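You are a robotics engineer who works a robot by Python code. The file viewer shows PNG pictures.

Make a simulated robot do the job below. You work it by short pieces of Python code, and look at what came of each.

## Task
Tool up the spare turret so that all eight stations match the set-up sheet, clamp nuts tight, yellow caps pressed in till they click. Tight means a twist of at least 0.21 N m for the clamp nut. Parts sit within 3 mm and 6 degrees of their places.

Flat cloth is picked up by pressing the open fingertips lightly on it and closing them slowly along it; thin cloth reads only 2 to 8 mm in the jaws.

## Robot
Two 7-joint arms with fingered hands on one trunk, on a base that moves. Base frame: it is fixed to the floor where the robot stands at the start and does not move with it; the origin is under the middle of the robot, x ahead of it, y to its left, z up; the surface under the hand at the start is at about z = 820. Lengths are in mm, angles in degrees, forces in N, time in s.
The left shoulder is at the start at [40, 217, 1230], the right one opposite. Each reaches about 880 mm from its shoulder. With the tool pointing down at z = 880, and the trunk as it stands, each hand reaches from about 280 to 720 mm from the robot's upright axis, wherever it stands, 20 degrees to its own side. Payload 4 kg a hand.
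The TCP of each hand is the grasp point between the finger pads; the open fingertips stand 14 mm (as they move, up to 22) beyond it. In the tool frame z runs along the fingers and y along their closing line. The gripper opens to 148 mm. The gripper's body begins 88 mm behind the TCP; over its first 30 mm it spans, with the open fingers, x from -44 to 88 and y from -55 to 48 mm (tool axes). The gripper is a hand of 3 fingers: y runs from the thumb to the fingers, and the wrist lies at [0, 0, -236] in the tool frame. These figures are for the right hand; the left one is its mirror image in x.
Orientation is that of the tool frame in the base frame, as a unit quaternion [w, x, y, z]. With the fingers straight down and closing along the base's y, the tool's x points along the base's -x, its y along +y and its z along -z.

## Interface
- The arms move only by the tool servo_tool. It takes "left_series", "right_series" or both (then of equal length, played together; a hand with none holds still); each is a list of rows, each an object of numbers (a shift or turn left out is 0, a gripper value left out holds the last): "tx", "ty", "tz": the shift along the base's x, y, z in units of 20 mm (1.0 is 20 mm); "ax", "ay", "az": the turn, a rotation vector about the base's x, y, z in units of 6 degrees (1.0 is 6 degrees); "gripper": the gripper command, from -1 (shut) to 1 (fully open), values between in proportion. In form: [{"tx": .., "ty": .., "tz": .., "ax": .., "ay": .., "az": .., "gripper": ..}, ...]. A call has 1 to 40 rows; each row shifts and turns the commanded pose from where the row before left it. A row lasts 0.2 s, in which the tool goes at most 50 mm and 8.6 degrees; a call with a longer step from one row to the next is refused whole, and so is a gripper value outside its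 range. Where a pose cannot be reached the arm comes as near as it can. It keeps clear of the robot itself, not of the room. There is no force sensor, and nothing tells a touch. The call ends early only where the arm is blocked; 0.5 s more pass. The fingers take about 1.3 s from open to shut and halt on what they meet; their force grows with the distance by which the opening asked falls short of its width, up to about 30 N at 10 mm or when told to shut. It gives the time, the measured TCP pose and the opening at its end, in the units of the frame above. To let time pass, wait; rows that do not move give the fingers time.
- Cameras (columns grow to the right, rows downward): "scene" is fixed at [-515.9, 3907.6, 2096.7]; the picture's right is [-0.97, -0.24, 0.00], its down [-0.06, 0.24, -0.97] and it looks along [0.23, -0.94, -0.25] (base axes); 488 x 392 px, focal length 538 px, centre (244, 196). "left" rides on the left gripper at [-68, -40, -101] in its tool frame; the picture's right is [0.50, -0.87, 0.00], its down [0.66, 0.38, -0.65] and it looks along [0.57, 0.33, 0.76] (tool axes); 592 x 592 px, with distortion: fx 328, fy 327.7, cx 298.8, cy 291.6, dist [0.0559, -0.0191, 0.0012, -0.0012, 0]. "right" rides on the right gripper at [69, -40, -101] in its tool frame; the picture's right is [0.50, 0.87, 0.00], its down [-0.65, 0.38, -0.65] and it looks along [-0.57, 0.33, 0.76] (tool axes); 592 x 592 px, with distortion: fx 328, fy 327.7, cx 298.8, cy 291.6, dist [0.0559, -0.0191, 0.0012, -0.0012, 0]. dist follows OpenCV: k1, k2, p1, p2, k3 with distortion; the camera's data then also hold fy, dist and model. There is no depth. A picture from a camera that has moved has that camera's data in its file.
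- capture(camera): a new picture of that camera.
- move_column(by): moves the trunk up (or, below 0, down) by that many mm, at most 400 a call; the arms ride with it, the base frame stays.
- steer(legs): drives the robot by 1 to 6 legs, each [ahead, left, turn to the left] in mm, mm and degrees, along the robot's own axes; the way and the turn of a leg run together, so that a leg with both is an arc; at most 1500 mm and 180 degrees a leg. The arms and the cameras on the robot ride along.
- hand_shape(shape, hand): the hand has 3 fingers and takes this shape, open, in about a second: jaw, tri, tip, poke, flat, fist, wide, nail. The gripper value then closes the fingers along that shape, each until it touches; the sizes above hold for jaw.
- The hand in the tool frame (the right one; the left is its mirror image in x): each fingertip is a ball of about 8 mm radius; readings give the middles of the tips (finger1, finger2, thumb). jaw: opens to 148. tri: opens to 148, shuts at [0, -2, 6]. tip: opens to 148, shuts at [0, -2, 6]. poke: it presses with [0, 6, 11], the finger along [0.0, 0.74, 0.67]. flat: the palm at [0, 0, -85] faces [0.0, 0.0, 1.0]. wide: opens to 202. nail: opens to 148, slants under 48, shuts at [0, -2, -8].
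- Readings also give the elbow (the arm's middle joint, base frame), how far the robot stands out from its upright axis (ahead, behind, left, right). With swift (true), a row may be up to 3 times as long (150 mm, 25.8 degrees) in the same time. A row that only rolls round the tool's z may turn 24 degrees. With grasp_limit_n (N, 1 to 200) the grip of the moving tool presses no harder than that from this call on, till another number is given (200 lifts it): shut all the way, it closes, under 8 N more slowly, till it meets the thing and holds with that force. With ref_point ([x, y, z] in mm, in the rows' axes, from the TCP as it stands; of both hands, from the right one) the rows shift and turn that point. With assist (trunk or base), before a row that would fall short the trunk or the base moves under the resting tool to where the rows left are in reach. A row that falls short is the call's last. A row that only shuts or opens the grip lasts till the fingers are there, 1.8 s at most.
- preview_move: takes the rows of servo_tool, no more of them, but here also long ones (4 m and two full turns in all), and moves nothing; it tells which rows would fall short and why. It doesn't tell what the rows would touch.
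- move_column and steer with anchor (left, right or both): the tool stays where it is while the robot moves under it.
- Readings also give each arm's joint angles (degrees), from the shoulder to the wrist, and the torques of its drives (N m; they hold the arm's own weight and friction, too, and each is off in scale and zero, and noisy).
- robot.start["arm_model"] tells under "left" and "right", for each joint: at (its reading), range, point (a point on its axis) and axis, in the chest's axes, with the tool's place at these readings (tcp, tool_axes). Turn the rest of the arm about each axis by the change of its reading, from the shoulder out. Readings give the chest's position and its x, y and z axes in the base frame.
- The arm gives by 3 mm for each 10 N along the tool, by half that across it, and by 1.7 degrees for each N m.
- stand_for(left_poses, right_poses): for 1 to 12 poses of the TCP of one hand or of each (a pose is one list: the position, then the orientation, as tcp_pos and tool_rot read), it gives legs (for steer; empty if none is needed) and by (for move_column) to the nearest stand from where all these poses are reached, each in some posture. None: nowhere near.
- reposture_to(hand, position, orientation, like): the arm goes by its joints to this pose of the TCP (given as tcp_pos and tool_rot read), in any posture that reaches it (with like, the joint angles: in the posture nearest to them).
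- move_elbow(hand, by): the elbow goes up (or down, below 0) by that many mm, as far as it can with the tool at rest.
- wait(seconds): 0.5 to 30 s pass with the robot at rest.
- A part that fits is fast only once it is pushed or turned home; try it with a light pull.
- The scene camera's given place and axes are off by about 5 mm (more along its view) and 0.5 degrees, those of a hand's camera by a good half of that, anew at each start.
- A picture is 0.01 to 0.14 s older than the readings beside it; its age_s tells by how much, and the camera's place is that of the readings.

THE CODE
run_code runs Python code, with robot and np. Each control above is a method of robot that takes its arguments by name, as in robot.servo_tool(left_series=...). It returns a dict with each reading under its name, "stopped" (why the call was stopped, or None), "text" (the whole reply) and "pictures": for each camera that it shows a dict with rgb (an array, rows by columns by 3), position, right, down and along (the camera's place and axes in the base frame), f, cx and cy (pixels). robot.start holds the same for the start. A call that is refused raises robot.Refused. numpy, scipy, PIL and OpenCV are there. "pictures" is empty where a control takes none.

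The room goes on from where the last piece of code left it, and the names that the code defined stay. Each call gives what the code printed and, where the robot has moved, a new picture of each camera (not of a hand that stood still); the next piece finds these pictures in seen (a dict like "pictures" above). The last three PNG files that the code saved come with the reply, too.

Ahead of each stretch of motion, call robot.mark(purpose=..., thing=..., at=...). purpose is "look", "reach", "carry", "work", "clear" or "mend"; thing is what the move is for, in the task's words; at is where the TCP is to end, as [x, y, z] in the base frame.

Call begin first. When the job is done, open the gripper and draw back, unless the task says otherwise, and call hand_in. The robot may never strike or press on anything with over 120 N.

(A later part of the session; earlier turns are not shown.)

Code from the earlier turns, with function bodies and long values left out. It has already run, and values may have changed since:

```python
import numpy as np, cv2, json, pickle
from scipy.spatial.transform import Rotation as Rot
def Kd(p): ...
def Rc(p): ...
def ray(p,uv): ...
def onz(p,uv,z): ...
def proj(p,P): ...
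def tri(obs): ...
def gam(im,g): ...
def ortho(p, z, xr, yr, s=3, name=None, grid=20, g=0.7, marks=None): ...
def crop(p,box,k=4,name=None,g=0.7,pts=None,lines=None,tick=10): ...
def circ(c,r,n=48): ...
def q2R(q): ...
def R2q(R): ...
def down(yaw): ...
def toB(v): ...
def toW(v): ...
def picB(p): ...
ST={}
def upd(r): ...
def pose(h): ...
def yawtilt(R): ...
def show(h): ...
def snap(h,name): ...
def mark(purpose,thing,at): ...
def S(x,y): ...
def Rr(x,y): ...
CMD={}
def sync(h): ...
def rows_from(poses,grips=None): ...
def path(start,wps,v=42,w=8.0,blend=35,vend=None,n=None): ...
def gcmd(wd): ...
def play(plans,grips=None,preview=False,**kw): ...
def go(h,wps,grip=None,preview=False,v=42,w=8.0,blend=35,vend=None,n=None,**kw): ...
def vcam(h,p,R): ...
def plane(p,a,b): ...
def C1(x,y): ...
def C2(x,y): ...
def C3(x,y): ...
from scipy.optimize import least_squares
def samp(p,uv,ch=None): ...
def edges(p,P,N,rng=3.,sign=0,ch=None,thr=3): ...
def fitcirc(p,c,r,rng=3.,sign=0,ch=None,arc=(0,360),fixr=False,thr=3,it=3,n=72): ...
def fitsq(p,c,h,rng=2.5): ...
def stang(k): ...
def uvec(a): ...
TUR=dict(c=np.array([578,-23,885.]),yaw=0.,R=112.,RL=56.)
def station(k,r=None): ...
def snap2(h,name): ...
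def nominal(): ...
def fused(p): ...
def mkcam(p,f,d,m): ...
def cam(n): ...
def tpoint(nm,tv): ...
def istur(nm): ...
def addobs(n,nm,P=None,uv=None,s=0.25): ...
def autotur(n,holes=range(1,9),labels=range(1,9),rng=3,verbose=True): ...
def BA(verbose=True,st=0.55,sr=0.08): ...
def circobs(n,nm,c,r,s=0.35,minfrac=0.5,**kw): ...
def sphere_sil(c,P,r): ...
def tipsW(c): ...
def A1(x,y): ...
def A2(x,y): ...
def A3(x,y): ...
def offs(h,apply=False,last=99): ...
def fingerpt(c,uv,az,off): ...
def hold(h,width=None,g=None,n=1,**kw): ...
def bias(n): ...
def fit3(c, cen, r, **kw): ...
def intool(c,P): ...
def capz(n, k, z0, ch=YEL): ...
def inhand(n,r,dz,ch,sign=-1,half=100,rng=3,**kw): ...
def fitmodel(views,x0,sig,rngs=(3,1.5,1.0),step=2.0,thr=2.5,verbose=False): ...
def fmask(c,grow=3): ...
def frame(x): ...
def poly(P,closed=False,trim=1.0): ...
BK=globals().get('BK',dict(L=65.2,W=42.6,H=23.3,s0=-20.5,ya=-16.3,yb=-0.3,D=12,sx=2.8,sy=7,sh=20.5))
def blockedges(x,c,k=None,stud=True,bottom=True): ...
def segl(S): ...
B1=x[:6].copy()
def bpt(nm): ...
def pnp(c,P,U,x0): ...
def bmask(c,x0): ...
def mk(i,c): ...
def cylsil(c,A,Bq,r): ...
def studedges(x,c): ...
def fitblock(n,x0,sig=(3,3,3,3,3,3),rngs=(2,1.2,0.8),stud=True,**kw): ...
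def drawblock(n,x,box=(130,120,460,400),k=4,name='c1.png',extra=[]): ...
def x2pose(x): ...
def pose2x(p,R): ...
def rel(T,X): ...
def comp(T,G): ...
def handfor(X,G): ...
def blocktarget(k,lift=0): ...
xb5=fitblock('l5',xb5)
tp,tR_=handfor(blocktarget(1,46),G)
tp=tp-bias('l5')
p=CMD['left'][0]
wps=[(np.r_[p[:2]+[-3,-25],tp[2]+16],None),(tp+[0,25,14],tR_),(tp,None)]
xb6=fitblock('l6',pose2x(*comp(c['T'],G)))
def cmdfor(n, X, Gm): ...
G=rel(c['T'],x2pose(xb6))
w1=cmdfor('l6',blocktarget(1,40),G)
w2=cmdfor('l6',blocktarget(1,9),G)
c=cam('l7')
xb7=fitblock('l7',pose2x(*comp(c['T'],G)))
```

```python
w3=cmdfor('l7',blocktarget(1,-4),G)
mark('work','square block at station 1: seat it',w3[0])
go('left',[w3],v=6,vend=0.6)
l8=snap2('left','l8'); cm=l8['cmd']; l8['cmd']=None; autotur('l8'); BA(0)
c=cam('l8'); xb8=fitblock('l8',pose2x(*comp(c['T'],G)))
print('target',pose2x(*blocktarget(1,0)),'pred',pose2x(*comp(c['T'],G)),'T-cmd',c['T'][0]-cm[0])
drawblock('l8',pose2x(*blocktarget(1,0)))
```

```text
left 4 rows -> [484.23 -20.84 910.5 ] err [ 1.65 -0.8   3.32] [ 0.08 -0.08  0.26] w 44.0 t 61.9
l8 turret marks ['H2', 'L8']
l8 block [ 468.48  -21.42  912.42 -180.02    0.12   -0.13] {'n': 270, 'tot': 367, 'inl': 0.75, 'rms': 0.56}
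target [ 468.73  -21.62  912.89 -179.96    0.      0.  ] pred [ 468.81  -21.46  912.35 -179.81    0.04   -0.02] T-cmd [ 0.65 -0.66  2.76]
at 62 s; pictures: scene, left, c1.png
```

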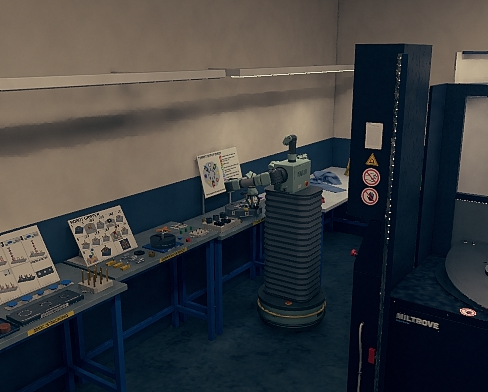

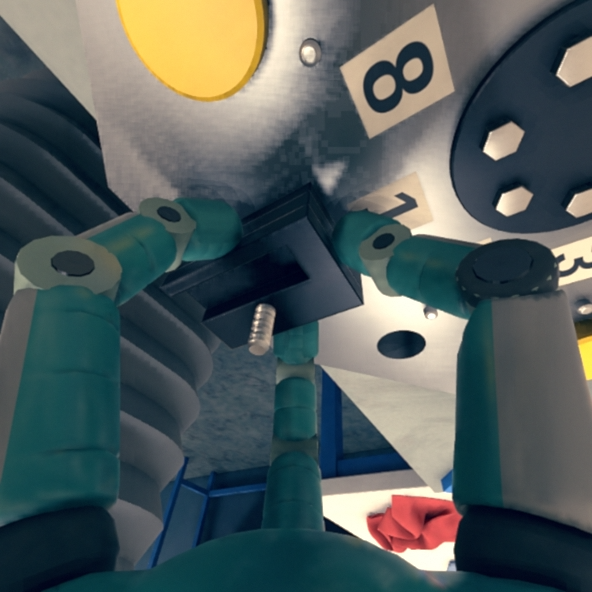

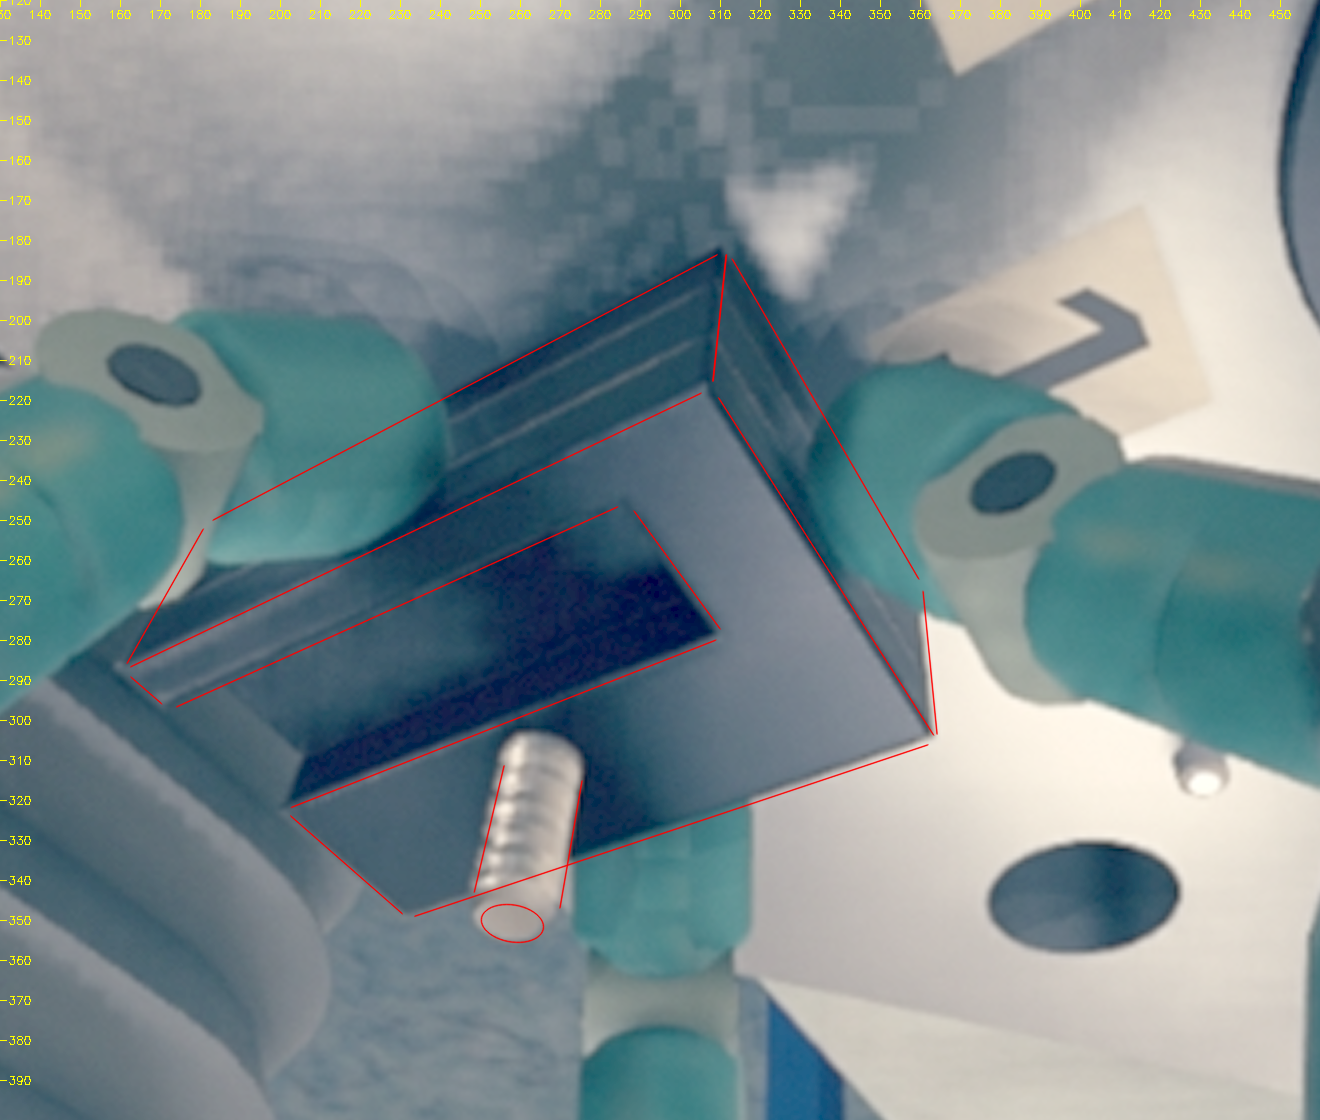

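```python
BL={1:xb8.copy()}
def release(h,width,dz=0,**kw):
    p,R=CMD[h]
    if dz: play({h:[(p,R),(p+[0,0,dz],R)]},grips={h:gcmd(width)},**kw)
    else: hold(h,width,**kw)
    if abs(ST[h+'_gripper_width']-width)>4: hold(h,width)
p,R=CMD['left']
mark('clear','square block at station 1',p+[0,0,50])
release('left',66,dz=3,grasp_limit_n=200)
p,R=CMD['left']
t=np.array([496.0,338.5,930.])
mark('reach','square block for station 4',t)
go('left',[(np.r_[p[:2],975],None),(t+[0,-15,35],down(90)),(t,None)],grip=gcmd(63),v=45,blend=25)
l9=snap2('left','l9')
circobs('l9','rb1',None,13.7,sign=1,rng=2)
xb=fitblock('l9',[490.3,338.5,884.6,180,0,0],sig=(3,3,.5,3,.3,.3),rngs=(3,1.5,1)); print(bias('l9'))
drawblock('l9',xb,box=(130,60,460,340))
```

```text
left 1 rows -> [481.88 -19.35 911.1 ] err [-0.7   0.68  0.92] [0.15 0.01 0.32] w 51.0 t 62.7
left grip -> 66.1 [[-35.2, 21.4, 5.8], [35.9, 20.1, 5.9], [-0.2, -40.1, 5.8]] None t 63.2
left 12 rows -> [495.57 337.45 929.9 ] err [-0.43 -1.05 -0.1 ] [0.   0.   0.21] w 63.8 t 66.9
  l9 rb1 (array([587.82, 251.21, 895.98]), 15.11, 0.17, 0.18)
l9 block [490.98 338.12 884.44 179.66  -0.37   0.01] {'n': 328, 'tot': 367, 'inl': 0.8, 'rms': 0.57}
[-0.01 -0.63  0.17]
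at 67 s; pictures: scene, left, c1.png
```

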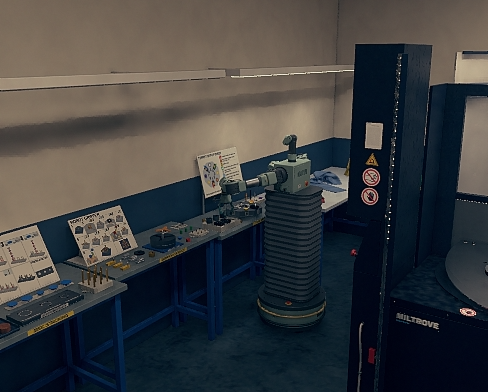

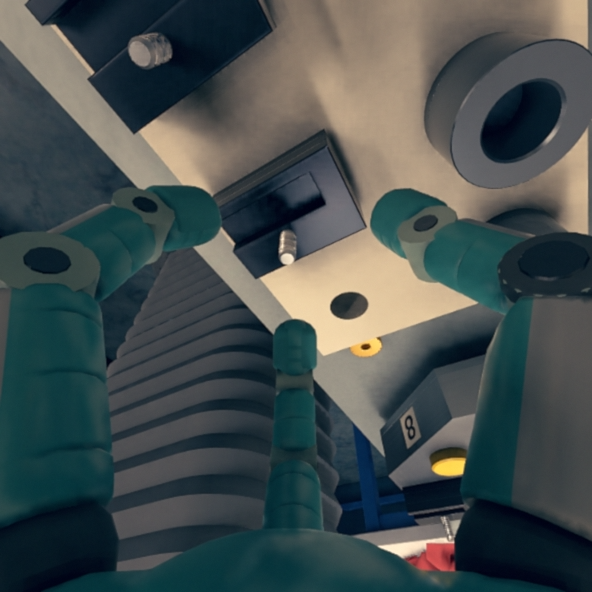

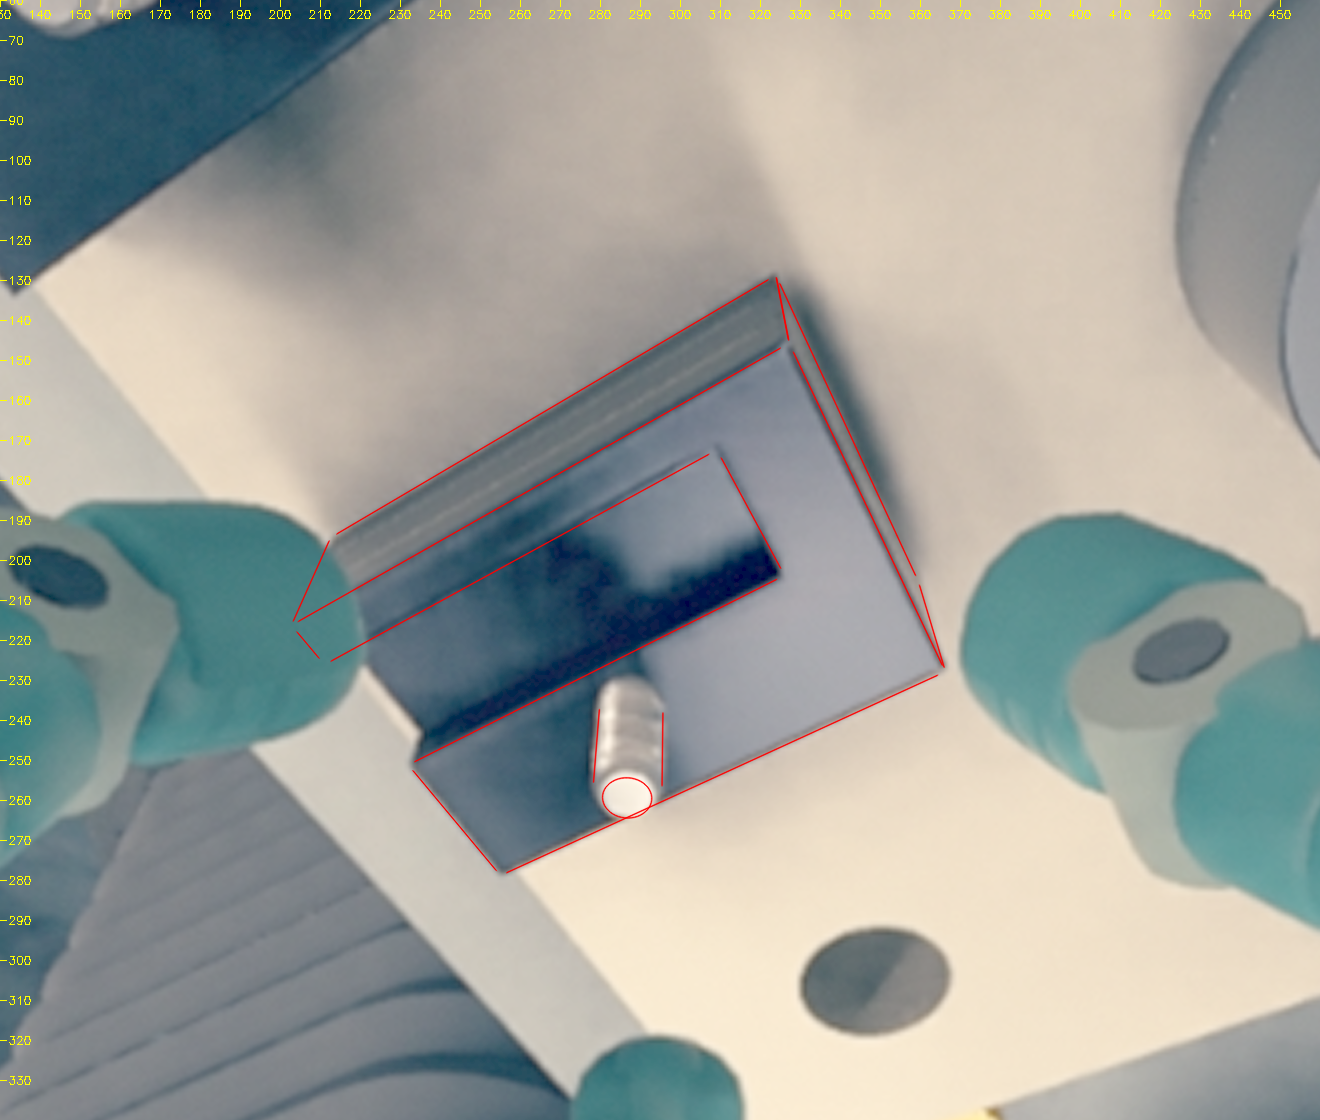

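```python
def pickblock(n,xb,names):
    t=np.array([xb[0]+6.6,xb[1],xb[2]-3.3])-bias(n)
    go('left',[(np.r_[t[:2],t[2]+30],None),(t,None)],v=18,blend=8)
    hold('left',g=-1,grasp_limit_n=18)
    snap2('left',names[0])['cmd']=None; x=fitblock(names[0],xb); c=cam(names[0]); print(c['T'][0]-t,c['tips'].tolist())
    G0=rel(c['T'],x2pose(x))
    return t,G0
t,G0=pickblock('l9',xb,['l10'])
mark('carry','square block to station 4',t+[3.5,0,52])
go('left',[(t+[3.5,0,2],None),(t+[3.5,0,52],None)],v=14,vend=0.6,blend=0)
l11=snap2('left','l11'); c=cam('l11')
def fitblock_multi(n,cands):
    best=None
    for x0 in cands:
        c=cam(n); c1=bmask(c,x0)
        V=[(c1,lambda x:blockedges(x,c))]+[(c,lambda x:studedges(x,c))]*2
        x,info=fitmodel(V,x0,[3]*6,rngs=(3,2,1.2,0.8),step=1.5)
        sc=info['n']*info['inl']
        if best is None or sc>best[0]: best=(sc,x)
    return fitblock(n,best[1])
x0=pose2x(*comp(c['T'],G0)); x1=pose2x(*comp(c['T'],G))
xb=fitblock_multi('l11',[x0,x1,x0+[-3,0,0,0,0,0],x0+[-3,0,0,0,0,2.5]]); print(c['T'][0],c['tips'].tolist())
drawblock('l11',xb)
```

```text
left 5 rows -> [498.14 338.28 881.3 ] err [ 0.55 -0.48  0.33] [0.   0.   0.21] w 63.8 t 68.4
left grip -> 47.0 [[-27.2, 14.5, 5.0], [26.2, 14.6, 5.1], [0.0, -29.9, 4.9]] None t 69.6
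l10 block [491.39 338.19 884.73 180.21  -0.23   0.11] {'n': 285, 'tot': 367, 'inl': 0.89, 'rms': 0.44}
[ 1.96 -0.02 -0.89] [[-27.2, 14.5, 5.0], [26.2, 14.6, 5.1], [0.0, -29.9, 4.9]]
left 6 rows -> [502.89 339.58 932.9 ] err [ 1.79  0.82 -0.07] [-0.07 -0.09  0.37] w 45.3 t 71.2
l11 block [ 489.4   338.61  936.12 -179.57   -0.39    3.7 ] {'n': 279, 'tot': 367, 'inl': 0.87, 'rms': 0.45}
[502.18 339.57 933.2 ] [[-27.4, 15.2, 6.5], [26.2, 14.6, 5.1], [0.7, -25.8, 4.0]]
at 71 s; pictures: scene, left, c1.png
```

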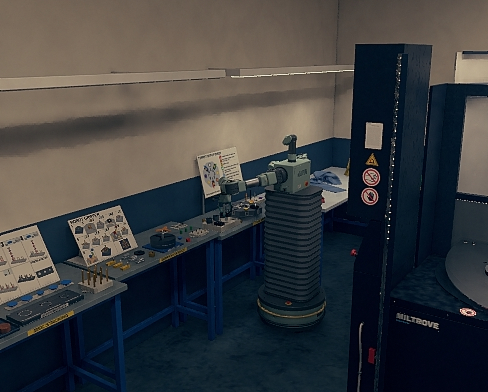

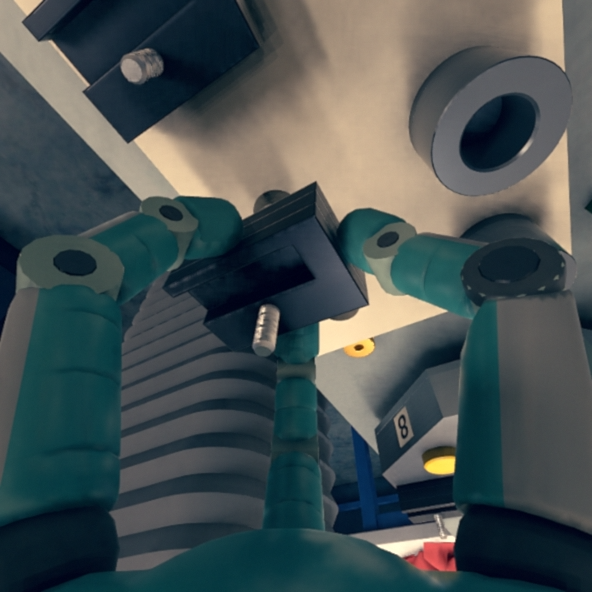

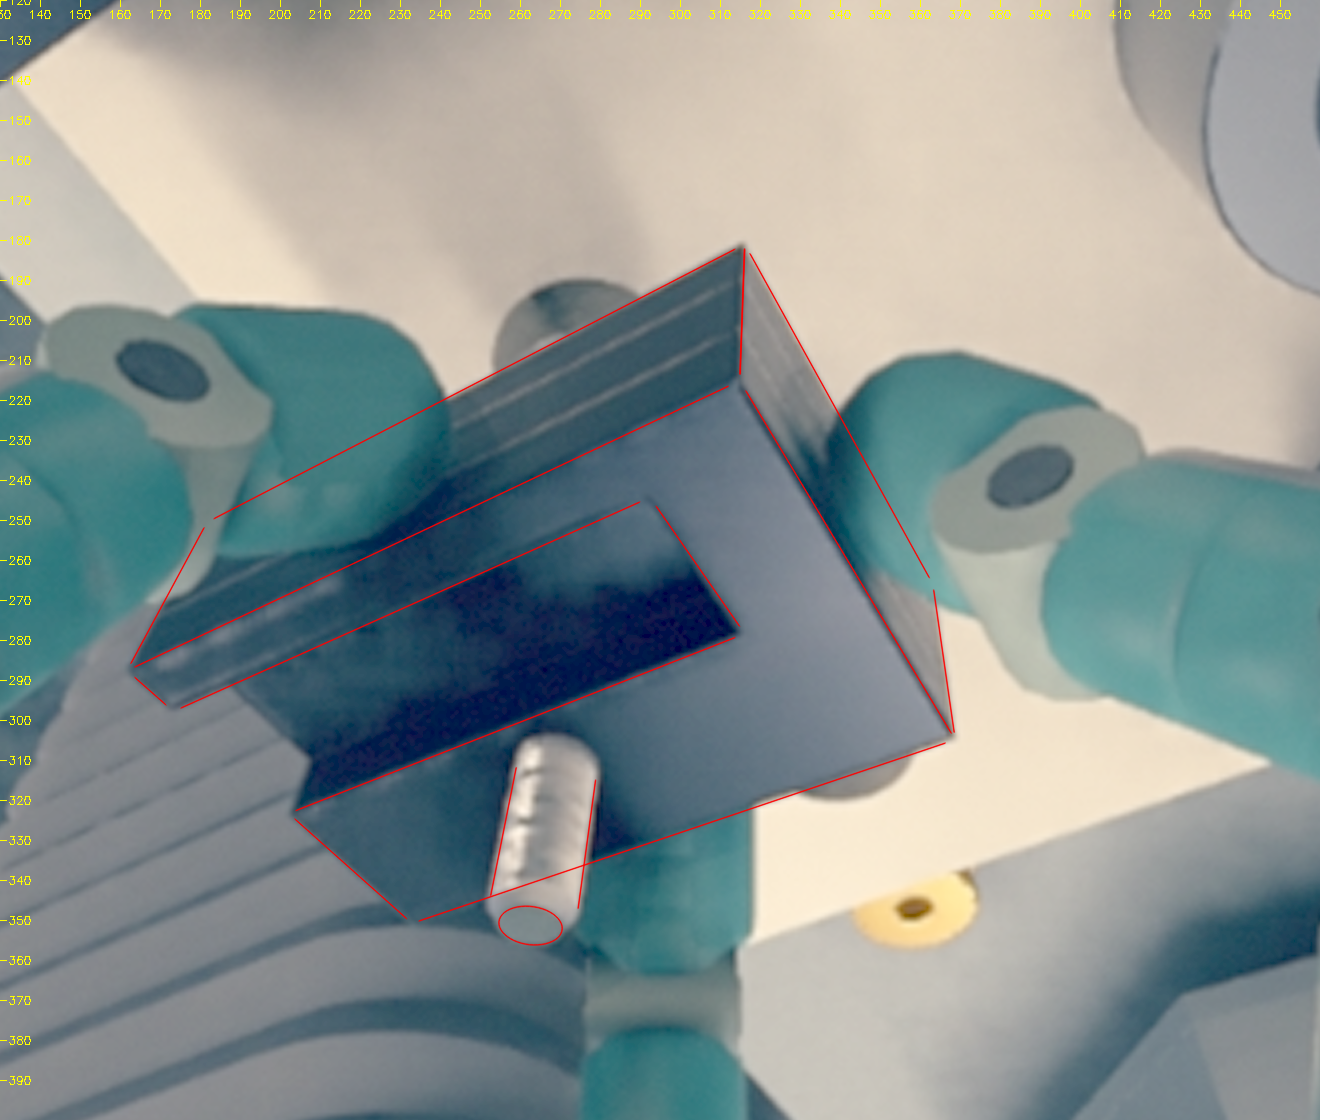

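```python
c=cam('l11'); G=rel(c['T'],x2pose(xb))
tp,tR_=cmdfor('l11',blocktarget(4,44),G); p,R=CMD['left']; print(tp,yawtilt(tR_))
d=(tp-p);d[2]=0;d/=np.linalg.norm(d)
wps=[(np.r_[p[:2]+25*d[:2],tp[2]+20],None),(tp-25*d+[0,0,16],tR_),(tp,None)]
go('left',wps,preview=True)
```

```text
[642.7  -96.03 952.92] (-135.4, array([ 2.7, -2.3]))
21 rows; every row is in reach
left fingertips at the last pose, as now bent (base frame): [[554.0, -335.0, 948.0], [603.0, -313.0, 950.0], [561.0, -287.0, 948.0]]
at 71 s; pictures: scene
```

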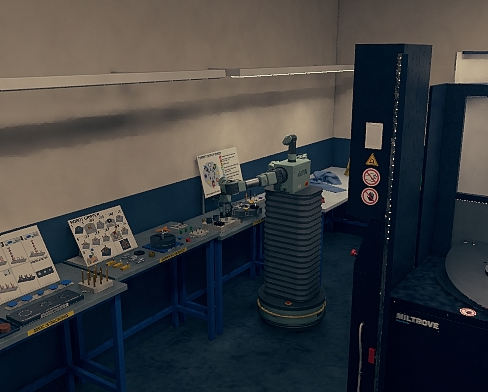

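```python
mark('carry','square block to station 4',tp)
go('left',wps,v=42)
l12=snap2('left','l12'); autotur('l12'); BA(1); show('left')
c=cam('l12'); xb=fitblock('l12',pose2x(*comp(c['T'],G)))
print('target',pose2x(*blocktarget(4,44)),'pred',pose2x(*comp(c['T'],G)))
drawblock('l12',xb,extra=[circ(station(4),12.6)])
```

```text
left 21 rows -> [642.35 -95.35 953.3 ] err [-0.35  0.68  0.38] [-0.02  0.17 -0.02] w 44.0 t 76.6
l12 turret marks ['L3', 'L4', 'L6']
mount L [ 2.6  -0.58  3.93 -0.11 -0.15 -0.26] +- [0.33 0.39 1.3  0.09 0.07 0.07]
mount R [ 0.32 -2.83 -6.35 -0.22  0.17  0.05] +- [0.28 0.27 1.29 0.06 0.06 0.06]
turret [578.   -24.32 888.88   0.04 112.15  56.11   0.19] +- [0.19 0.2  1.3  0.06 0.12 0.07 0.1 ]
  a_l 22 rms 0.94 del [ 0.03  0.05 -0.4   0.02 -0.03  0.08] [('rkL_br', 2.3)]
left pos [642.35 -95.35 953.3 ] yaw,tilt (-135.4, array([ 2.5, -2.3])) w 44.0 J [75.1, -0.6, -72.4, 73.4, -154.1, 122.6, 161.3] stop None t 76.6
l12 block [ 652.69 -105.53  956.26  -45.57    0.14    0.73] {'n': 298, 'tot': 367, 'inl': 0.78, 'rms': 0.55}
target [ 653.33 -103.5   956.88  -44.96    0.      0.  ] pred [ 651.58 -104.46  957.48  -45.16   -0.15    0.19]
at 77 s; pictures: scene, left, c1.png
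```

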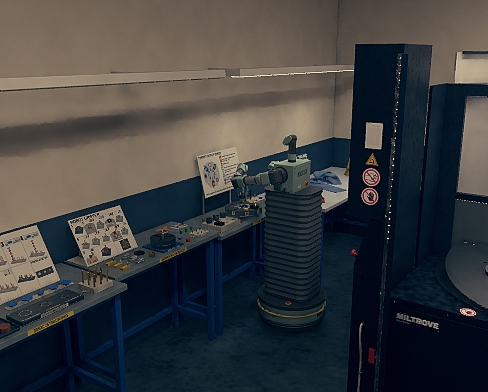

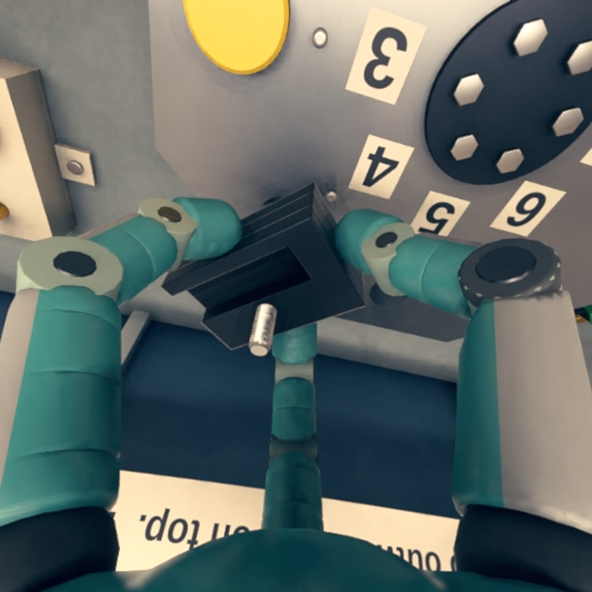

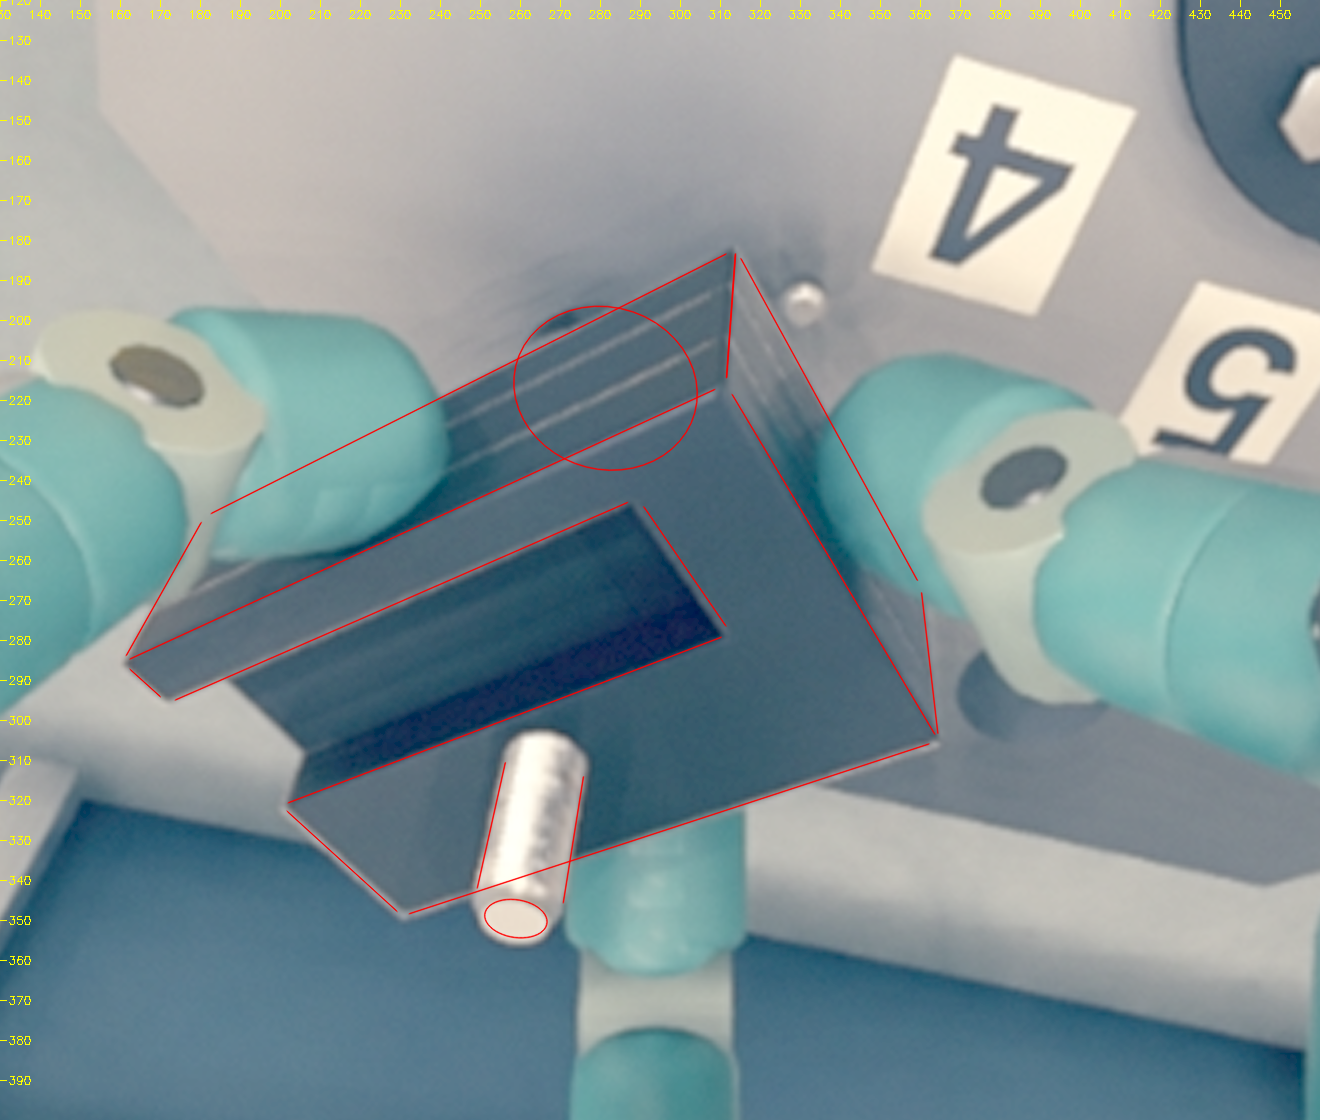

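```python
def insertblock(k,n,xb,n2):
    global G
    c=cam(n); G=rel(c['T'],x2pose(xb))
    w1=cmdfor(n,blocktarget(k,39),G); w2=cmdfor(n,blocktarget(k,9),G)
    mark('carry','square block into station %d'%k,w2[0])
    go('left',[w1,w2],v=9,blend=0)
    snap2('left',n2); autotur(n2); BA(0)
    c=cam(n2); x=fitblock(n2,pose2x(*comp(c['T'],G)))
    print('target',pose2x(*blocktarget(k,9)),'pred',pose2x(*comp(c['T'],G)),'bias',bias(n2))
    return x
def seatblock(k,n,n2):
    w3=cmdfor(n,blocktarget(k,-4),G)
    mark('work','square block at station %d: seat it'%k,w3[0])
    go('left',[w3],v=6,vend=0.6)
    q=snap2('left',n2); cm=q['cmd']; q['cmd']=None; autotur(n2); BA(0)
    c=cam(n2); x=fitblock(n2,pose2x(*comp(c['T'],G)))
    print('target',pose2x(*blocktarget(k,0)),'T-cmd',c['T'][0]-cm[0])
    return x
xb=insertblock(4,'l12',xb,'l13')
tg=pose2x(*blocktarget(4,9))
if abs(xb[2]-tg[2])<1.5 and abs(xb[3]-tg[3])<1.0:
    xb=seatblock(4,'l13','l14'); drawblock('l14',pose2x(*blocktarget(4,0)))
```

```text
left 6 rows -> [644.91 -94.21 919.8 ] err [ 1.65 -0.07  1.44] [-0.16  0.26 -0.04] w 44.1 t 78.2
l13 turret marks ['H5', 'L3']
l13 block [ 654.49 -103.32  922.11  -45.1    -0.31    0.02] {'n': 295, 'tot': 367, 'inl': 0.85, 'rms': 0.5}
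target [ 653.37 -103.52  921.88  -44.96    0.      0.  ] pred [ 654.48 -103.47  922.39  -45.02   -0.14   -0.04] bias [ 0.55 -0.07  1.37]
left 4 rows -> [643.43 -93.05 908.  ] err [1.29 1.15 3.14] [-0.16  0.14 -0.2 ] w 44.3 t 79.2
l14 turret marks ['H5', 'L3']
l14 block [ 653.47 -103.1   911.9   -45.05    0.15   -0.71] {'n': 287, 'tot': 367, 'inl': 0.84, 'rms': 0.48}
target [ 653.29 -103.42  912.88  -44.94    0.      0.  ] T-cmd [0.8  0.41 3.63]
at 79 s; pictures: scene, left, c1.png
```

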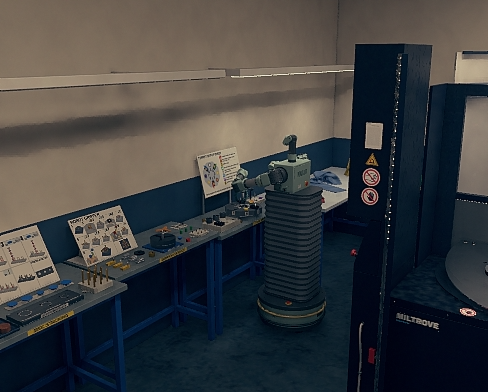

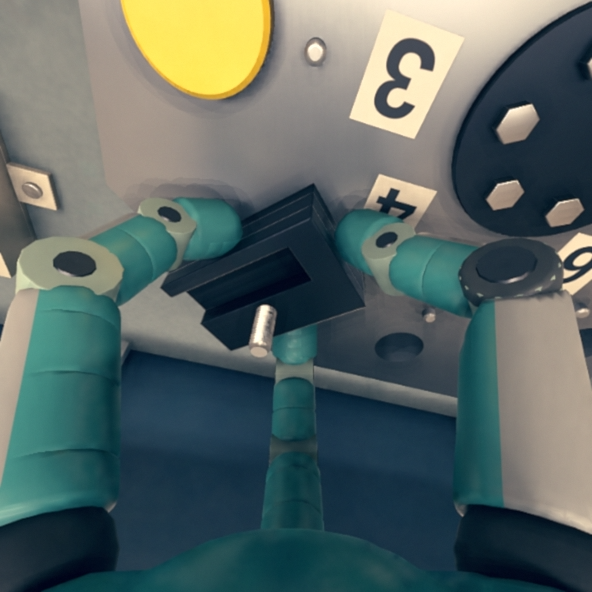

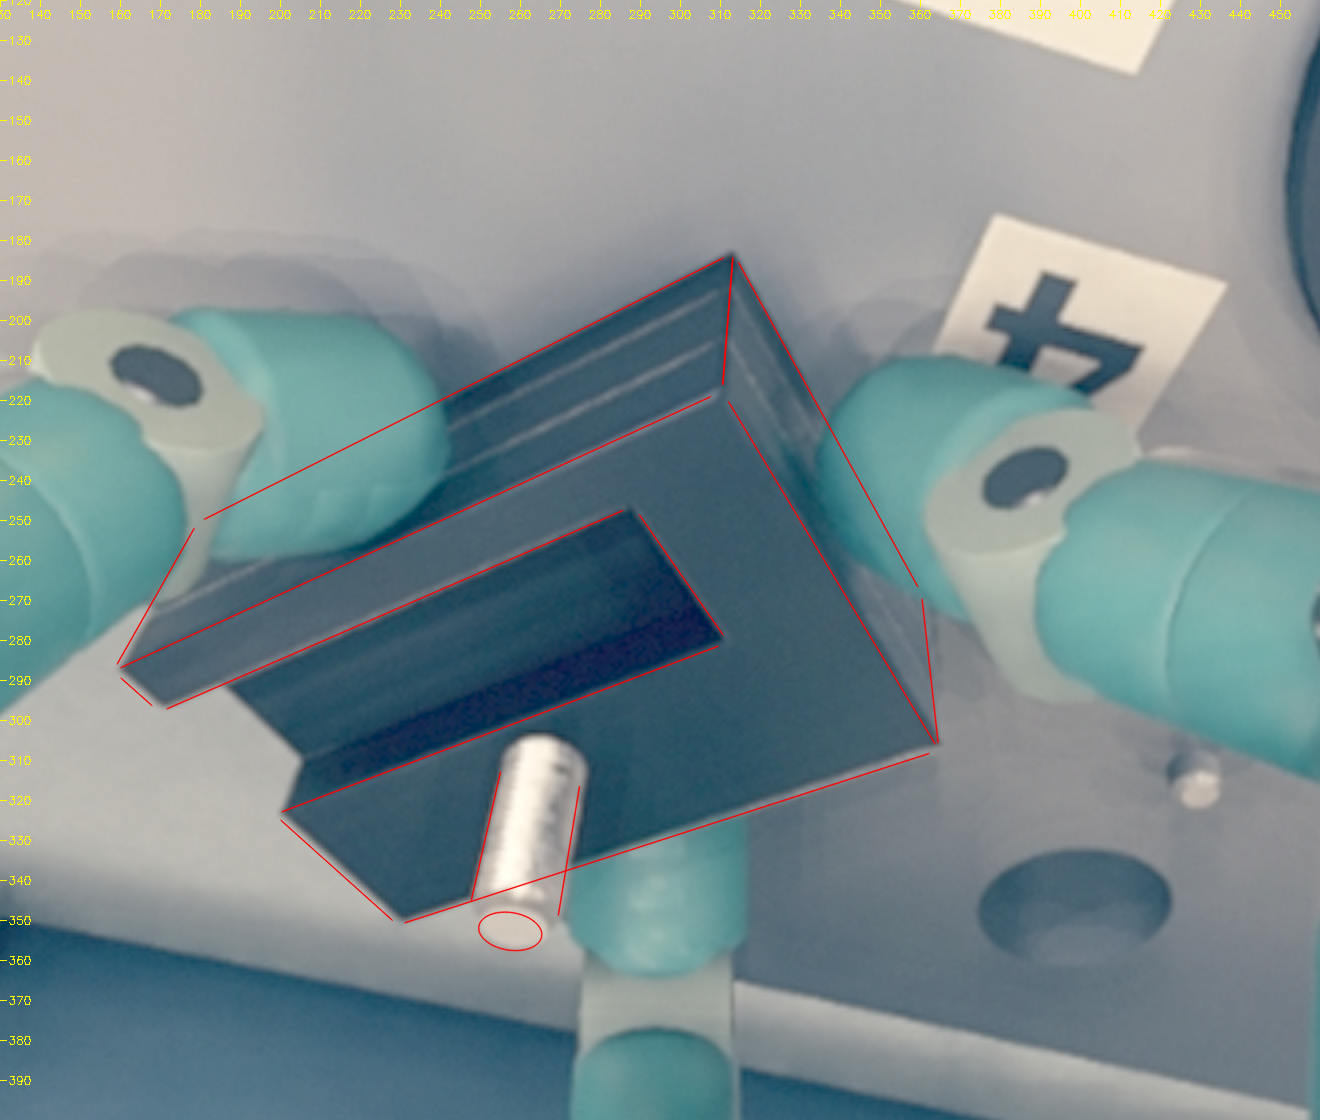

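```python
BL[4]=xb.copy()
p,R=CMD['left']
mark('clear','square block at station 4',p+[0,0,50])
release('left',66,dz=3,grasp_limit_n=200)
p,R=CMD['left']
t=np.array([496.5,423.0,930.])
mark('reach','square block for station 6',t)
go('left',[(np.r_[p[:2],975],None),(t+[5,-18,35],down(90)),(t,None)],grip=gcmd(63),v=45,blend=25)
l15=snap2('left','l15')
xb=fitblock('l15',[490.7,423,884.6,180,0,0],sig=(3,3,.5,3,.3,.3),rngs=(3,1.5,1)); print(bias('l15'))
for n,y in(('l9',335.7),('l11',335.7),('l15',420.5)):
    print(n,fitcirc(cam(n),(587.6,y,896),13.75,rng=2.5,sign=1))
drawblock('l15',xb,box=(130,60,460,340))
```

```text
left 1 rows -> [644.33 -92.61 908.4 ] err [2.19 1.59 0.54] [-0.22  0.24 -0.21] w 50.1 t 79.9
left grip -> 66.0 [[-36.5, 20.7, 5.6], [35.0, 21.2, 5.7], [0.3, -39.6, 5.6]] None t 80.5
left 21 rows -> [498.15 424.8  930.4 ] err [1.65 1.8  0.4 ] [-0.16 -0.03  0.05] w 62.9 t 85.9
l15 block [490.62 422.57 884.09 179.59  -0.38  -0.05] {'n': 321, 'tot': 367, 'inl': 0.75, 'rms': 0.63}
[ 0.95  1.45 -0.05]
l9 {'c': array([588.66, 335.08, 896.  ]), 'r': 13.797475308834667, 'rms': 0.05963311623066001, 'frac': 0.7916666666666666}
l11 {'c': array([588.26, 335.41, 896.  ]), 'r': 13.801373769628137, 'rms': 0.04949180831944922, 'frac': 0.8055555555555556}
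l15 {'c': array([588.26, 419.59, 896.  ]), 'r': 13.767572649831605, 'rms': 0.0637439413550827, 'frac': 0.75}
at 86 s; pictures: scene, left, c1.png
```

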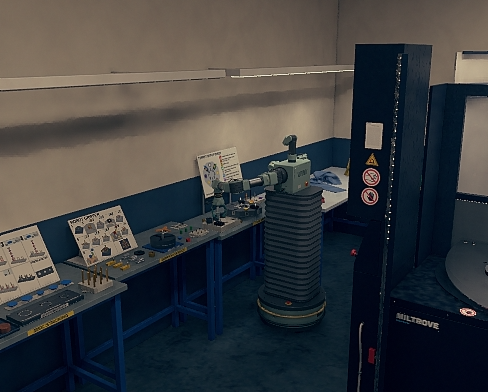

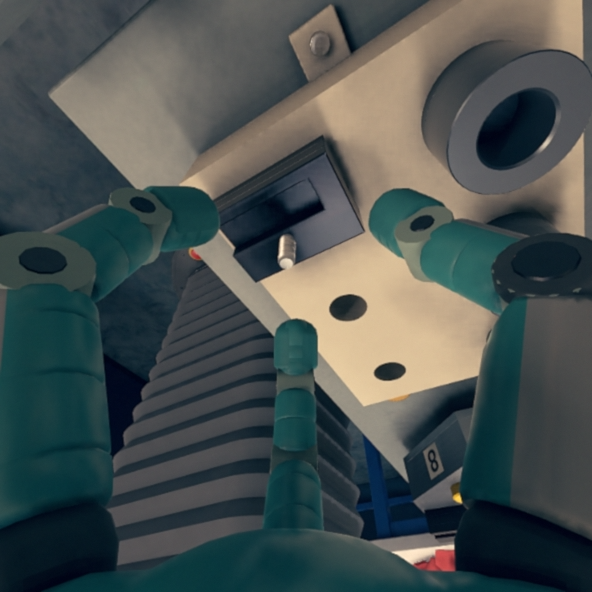

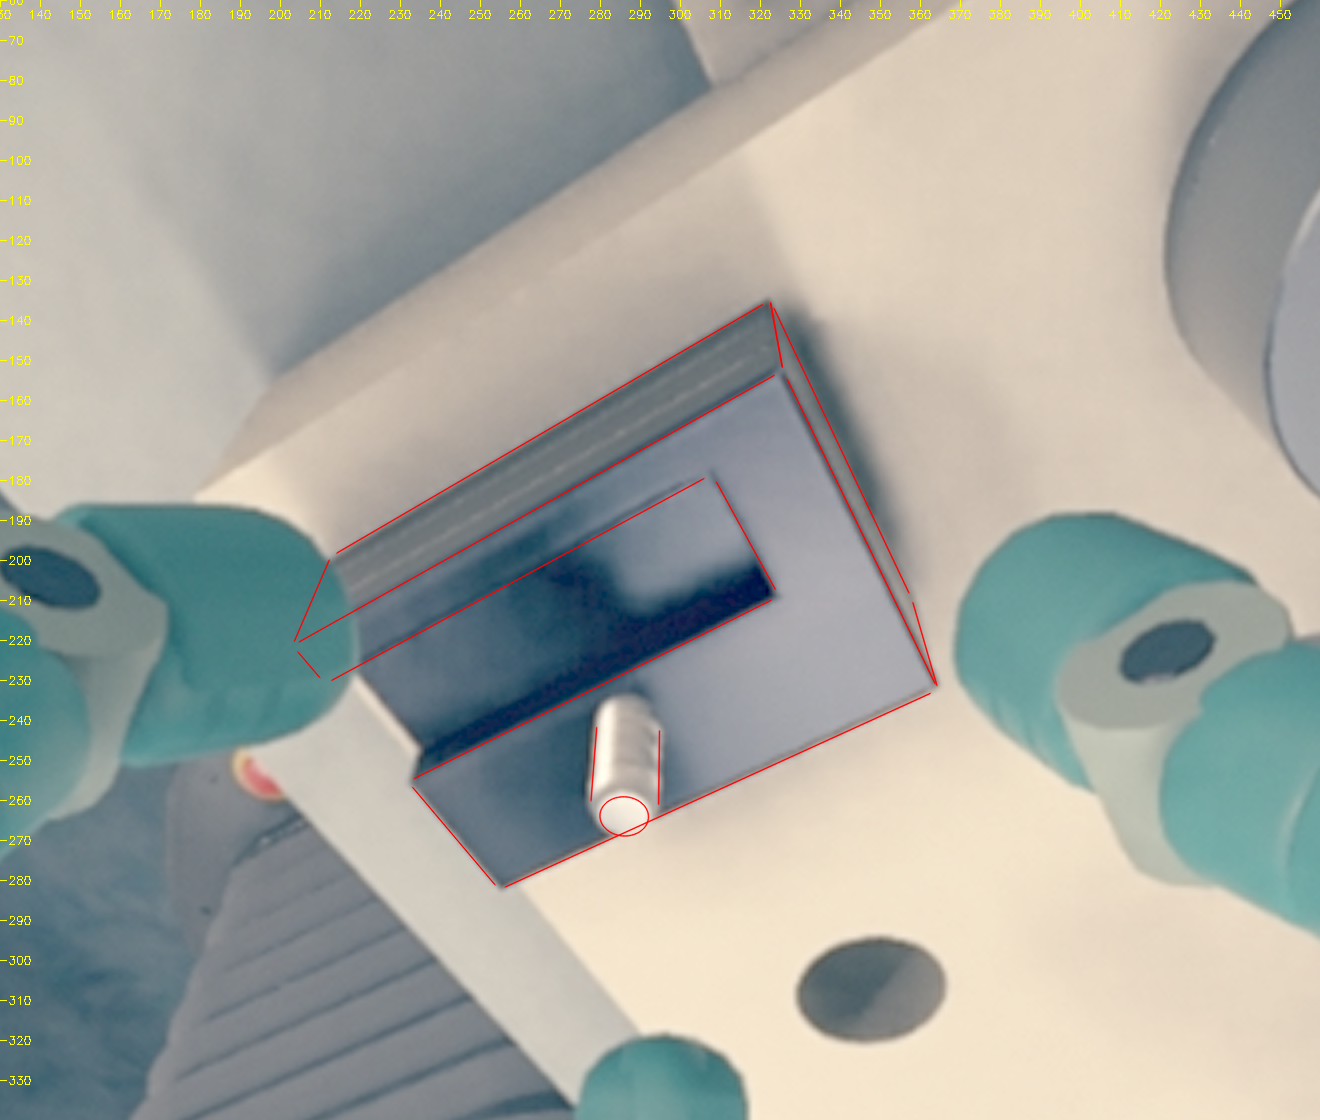

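```python
t,G0=pickblock('l15',xb,['l16'])
mark('carry','square block to station 6',t+[4.5,0,52])
go('left',[(t+[4.5,0,2],None),(t+[4.5,0,52],None)],v=14,vend=0.6,blend=0)
l17=snap2('left','l17'); c=cam('l17')
x0=pose2x(*comp(c['T'],G0)); x1=pose2x(*comp(c['T'],G))
xb=fitblock_multi('l17',[x0,x1,x0+[-3,0,0,0,0,0],x0+[-3,0,0,0,0,2.5]]); print(c['T'][0],c['tips'].tolist())
drawblock('l17',xb)
G=rel(c['T'],x2pose(xb))
tp,tR_=handfor(blocktarget(6,44),G); p,R=CMD['left']; print(tp,yawtilt(tR_))
d=(tp-p);d[2]=0;d/=np.linalg.norm(d)
wps=[(np.r_[p[:2]+20*d[:2],tp[2]+22],None),(tp-25*d+[0,0,16],tR_),(tp,None)]
go('left',wps,preview=True)
```

```text
left 5 rows -> [497.22 421.8  880.4 ] err [ 0.96  0.68 -0.44] [-0.19  0.13  0.21] w 62.9 t 87.2
left grip -> 51.7 [[-30.6, 16.9, 5.2], [26.2, 15.1, 5.9], [-1.2, -33.0, 6.0]] None t 88.4
l16 block [490.86 424.02 885.09 179.85  -0.05  -0.02] {'n': 295, 'tot': 367, 'inl': 0.83, 'rms': 0.51}
[-0.36  0.93  0.54] [[-30.6, 16.9, 5.2], [26.2, 15.1, 5.9], [-1.2, -33.0, 6.0]]
left 6 rows -> [502.33 422.38 934.2 ] err [1.57 1.26 1.36] [-0.25  0.04  0.21] w 48.5 t 90.2
Traceback (most recent call last):
  File "code48", line 7, in <module>
    xb=fitblock_multi('l17',[x0,x1,x0+[-3,0,0,0,0,0],x0+[-3,0,0,0,0,2.5]]); print(c['T'][0],c['tips'].tolist())
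  File "code43", line 18, in fitblock_multi
    x,info=fitmodel(V,x0,[3]*6,rngs=(3,2,1.2,0.8),step=1.5)
           ~~~~~~~~^^^^^^^^^^^^^^^^^^^^^^^^^^^^^^^^^^^^^^^^
IndexError: index 11 is out of bounds for axis 0 with size 11
at 90 s; pictures: scene, left
```

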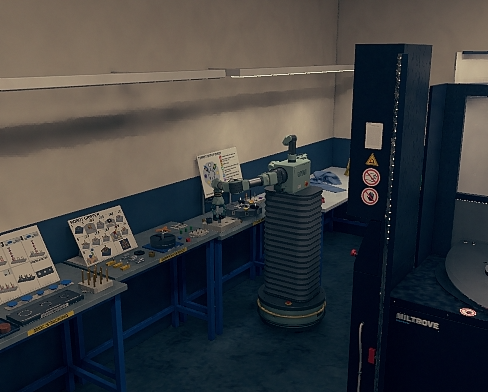

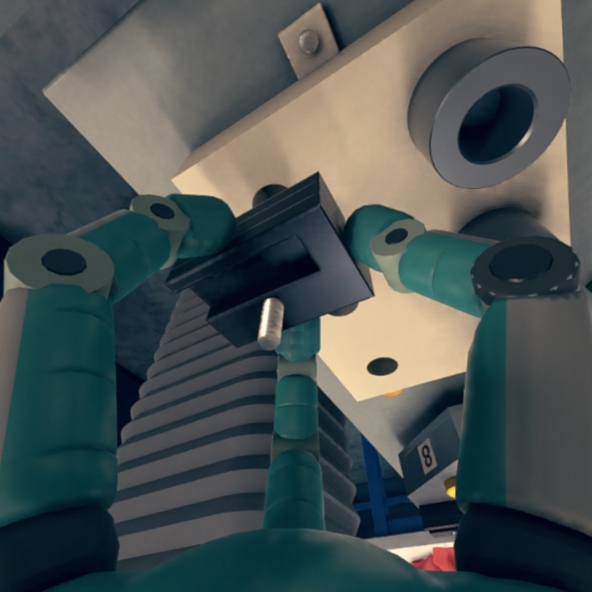

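```python
def blocklocal(x0,c):
    k=BK; T=frame(x0); l,w,H=k['L']/2,k['W']/2,k['H']
    E=poly([(l,k['yb'],0),(l,w,0),(-l,w,0),(-l,-w,0),(l,-w,0),(l,k['ya'],0),(k['s0'],k['ya'],0),(k['s0'],k['yb'],0)],True)
    o=T([0,0,0]);M=np.array([T(e)-o for e in np.eye(3)]); cl=M@(c['position']-o)
    if cl[1]>w+8: E+=poly([(l,w,0),(l,w,-H),(-l,w,-H),(-l,w,0)])
    if cl[1]<-w-8: E+=poly([(l,-w,0),(l,-w,-H),(-l,-w,-H),(-l,-w,0)])
    if cl[0]<-l-8: E+=poly([(-l,w,0),(-l,w,-H),(-l,-w,-H),(-l,-w,0)])
    if cl[0]>l+8: E+=poly([(l,w,0),(l,w,-H),(l,-w,-H),(l,-w,0)])
    return np.array(E)
def placed(E): return lambda x:[(a,b) for a,b in frame(x)(E)]
def _fb(n,x0,sig,rngs,stud=True,mask=None):
    c=cam(n); c1=bmask(c,x0)
    if mask is not None: c1['mask']=c1['mask']|mask
    V=[(c1,placed(blocklocal(x0,c)))]
    if stud: V+=[(c,lambda x:studedges(x,c))]*2
    return fitmodel(V,x0,sig,rngs=rngs,step=1.5)
def fitblock(n,x0,sig=(3,3,3,3,3,3),rngs=(2,1.2,0.8),**kw):
    x,info=_fb(n,x0,sig,rngs,**kw); print(n,'block',x,{k:v for k,v in info.items() if k!='sd'}); return x
def fitblock_multi(n,cands):
    rs=[_fb(n,x0,[3]*6,(3,2,1.2,0.8)) for x0 in cands]
    return fitblock(n,max(rs,key=lambda r:r[1]['n']*r[1]['inl'])[0])
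xb=fitblock_multi('l17',[x0,x1,x0+[-3,0,0,0,0,0],x0+[-3,0,0,0,0,2.5],x0+[-4,0,-2,0,0,3]]); print(c['T'][0],c['tips'].tolist())
drawblock('l17',xb)
G=rel(c['T'],x2pose(xb))
print('tips in block frame',[x2pose(xb)[1].inv().apply(t-xb[:3]) for t in tipsW(c)])
tp,tR_=handfor(blocktarget(6,44),G); p,R=CMD['left']; print(tp,yawtilt(tR_))
d=(tp-p);d[2]=0;d/=np.linalg.norm(d)
wps=[(np.r_[p[:2]+20*d[:2],tp[2]+22],None),(tp-25*d+[0,0,16],tR_),(tp,None)]
go('left',wps,preview=True)
```

```text
l17 block [492.27 423.09 937.01 181.01  -0.11   2.22] {'n': 294, 'tot': 367, 'inl': 0.82, 'rms': 0.51}
[502.06 421.93 934.16] [[-28.9, 16.5, 4.6], [25.3, 12.7, 5.6], [0.3, -28.7, 3.7]]
tips in block frame [array([  6.58, -27.78,  -7.36]), array([ 3.62, 26.47, -8.19]), array([-38.18,   2.08,  -8.02])]
[649.33  45.18 953.66] (-45.8, array([1.3, 1.8]))
21 rows; every row is in reach
left fingertips at the last pose, as now bent (base frame): [[654.0, -199.0, 950.0], [629.0, -151.0, 951.0], [601.0, -191.0, 950.0]]
at 90 s; pictures: scene, c1.png
```

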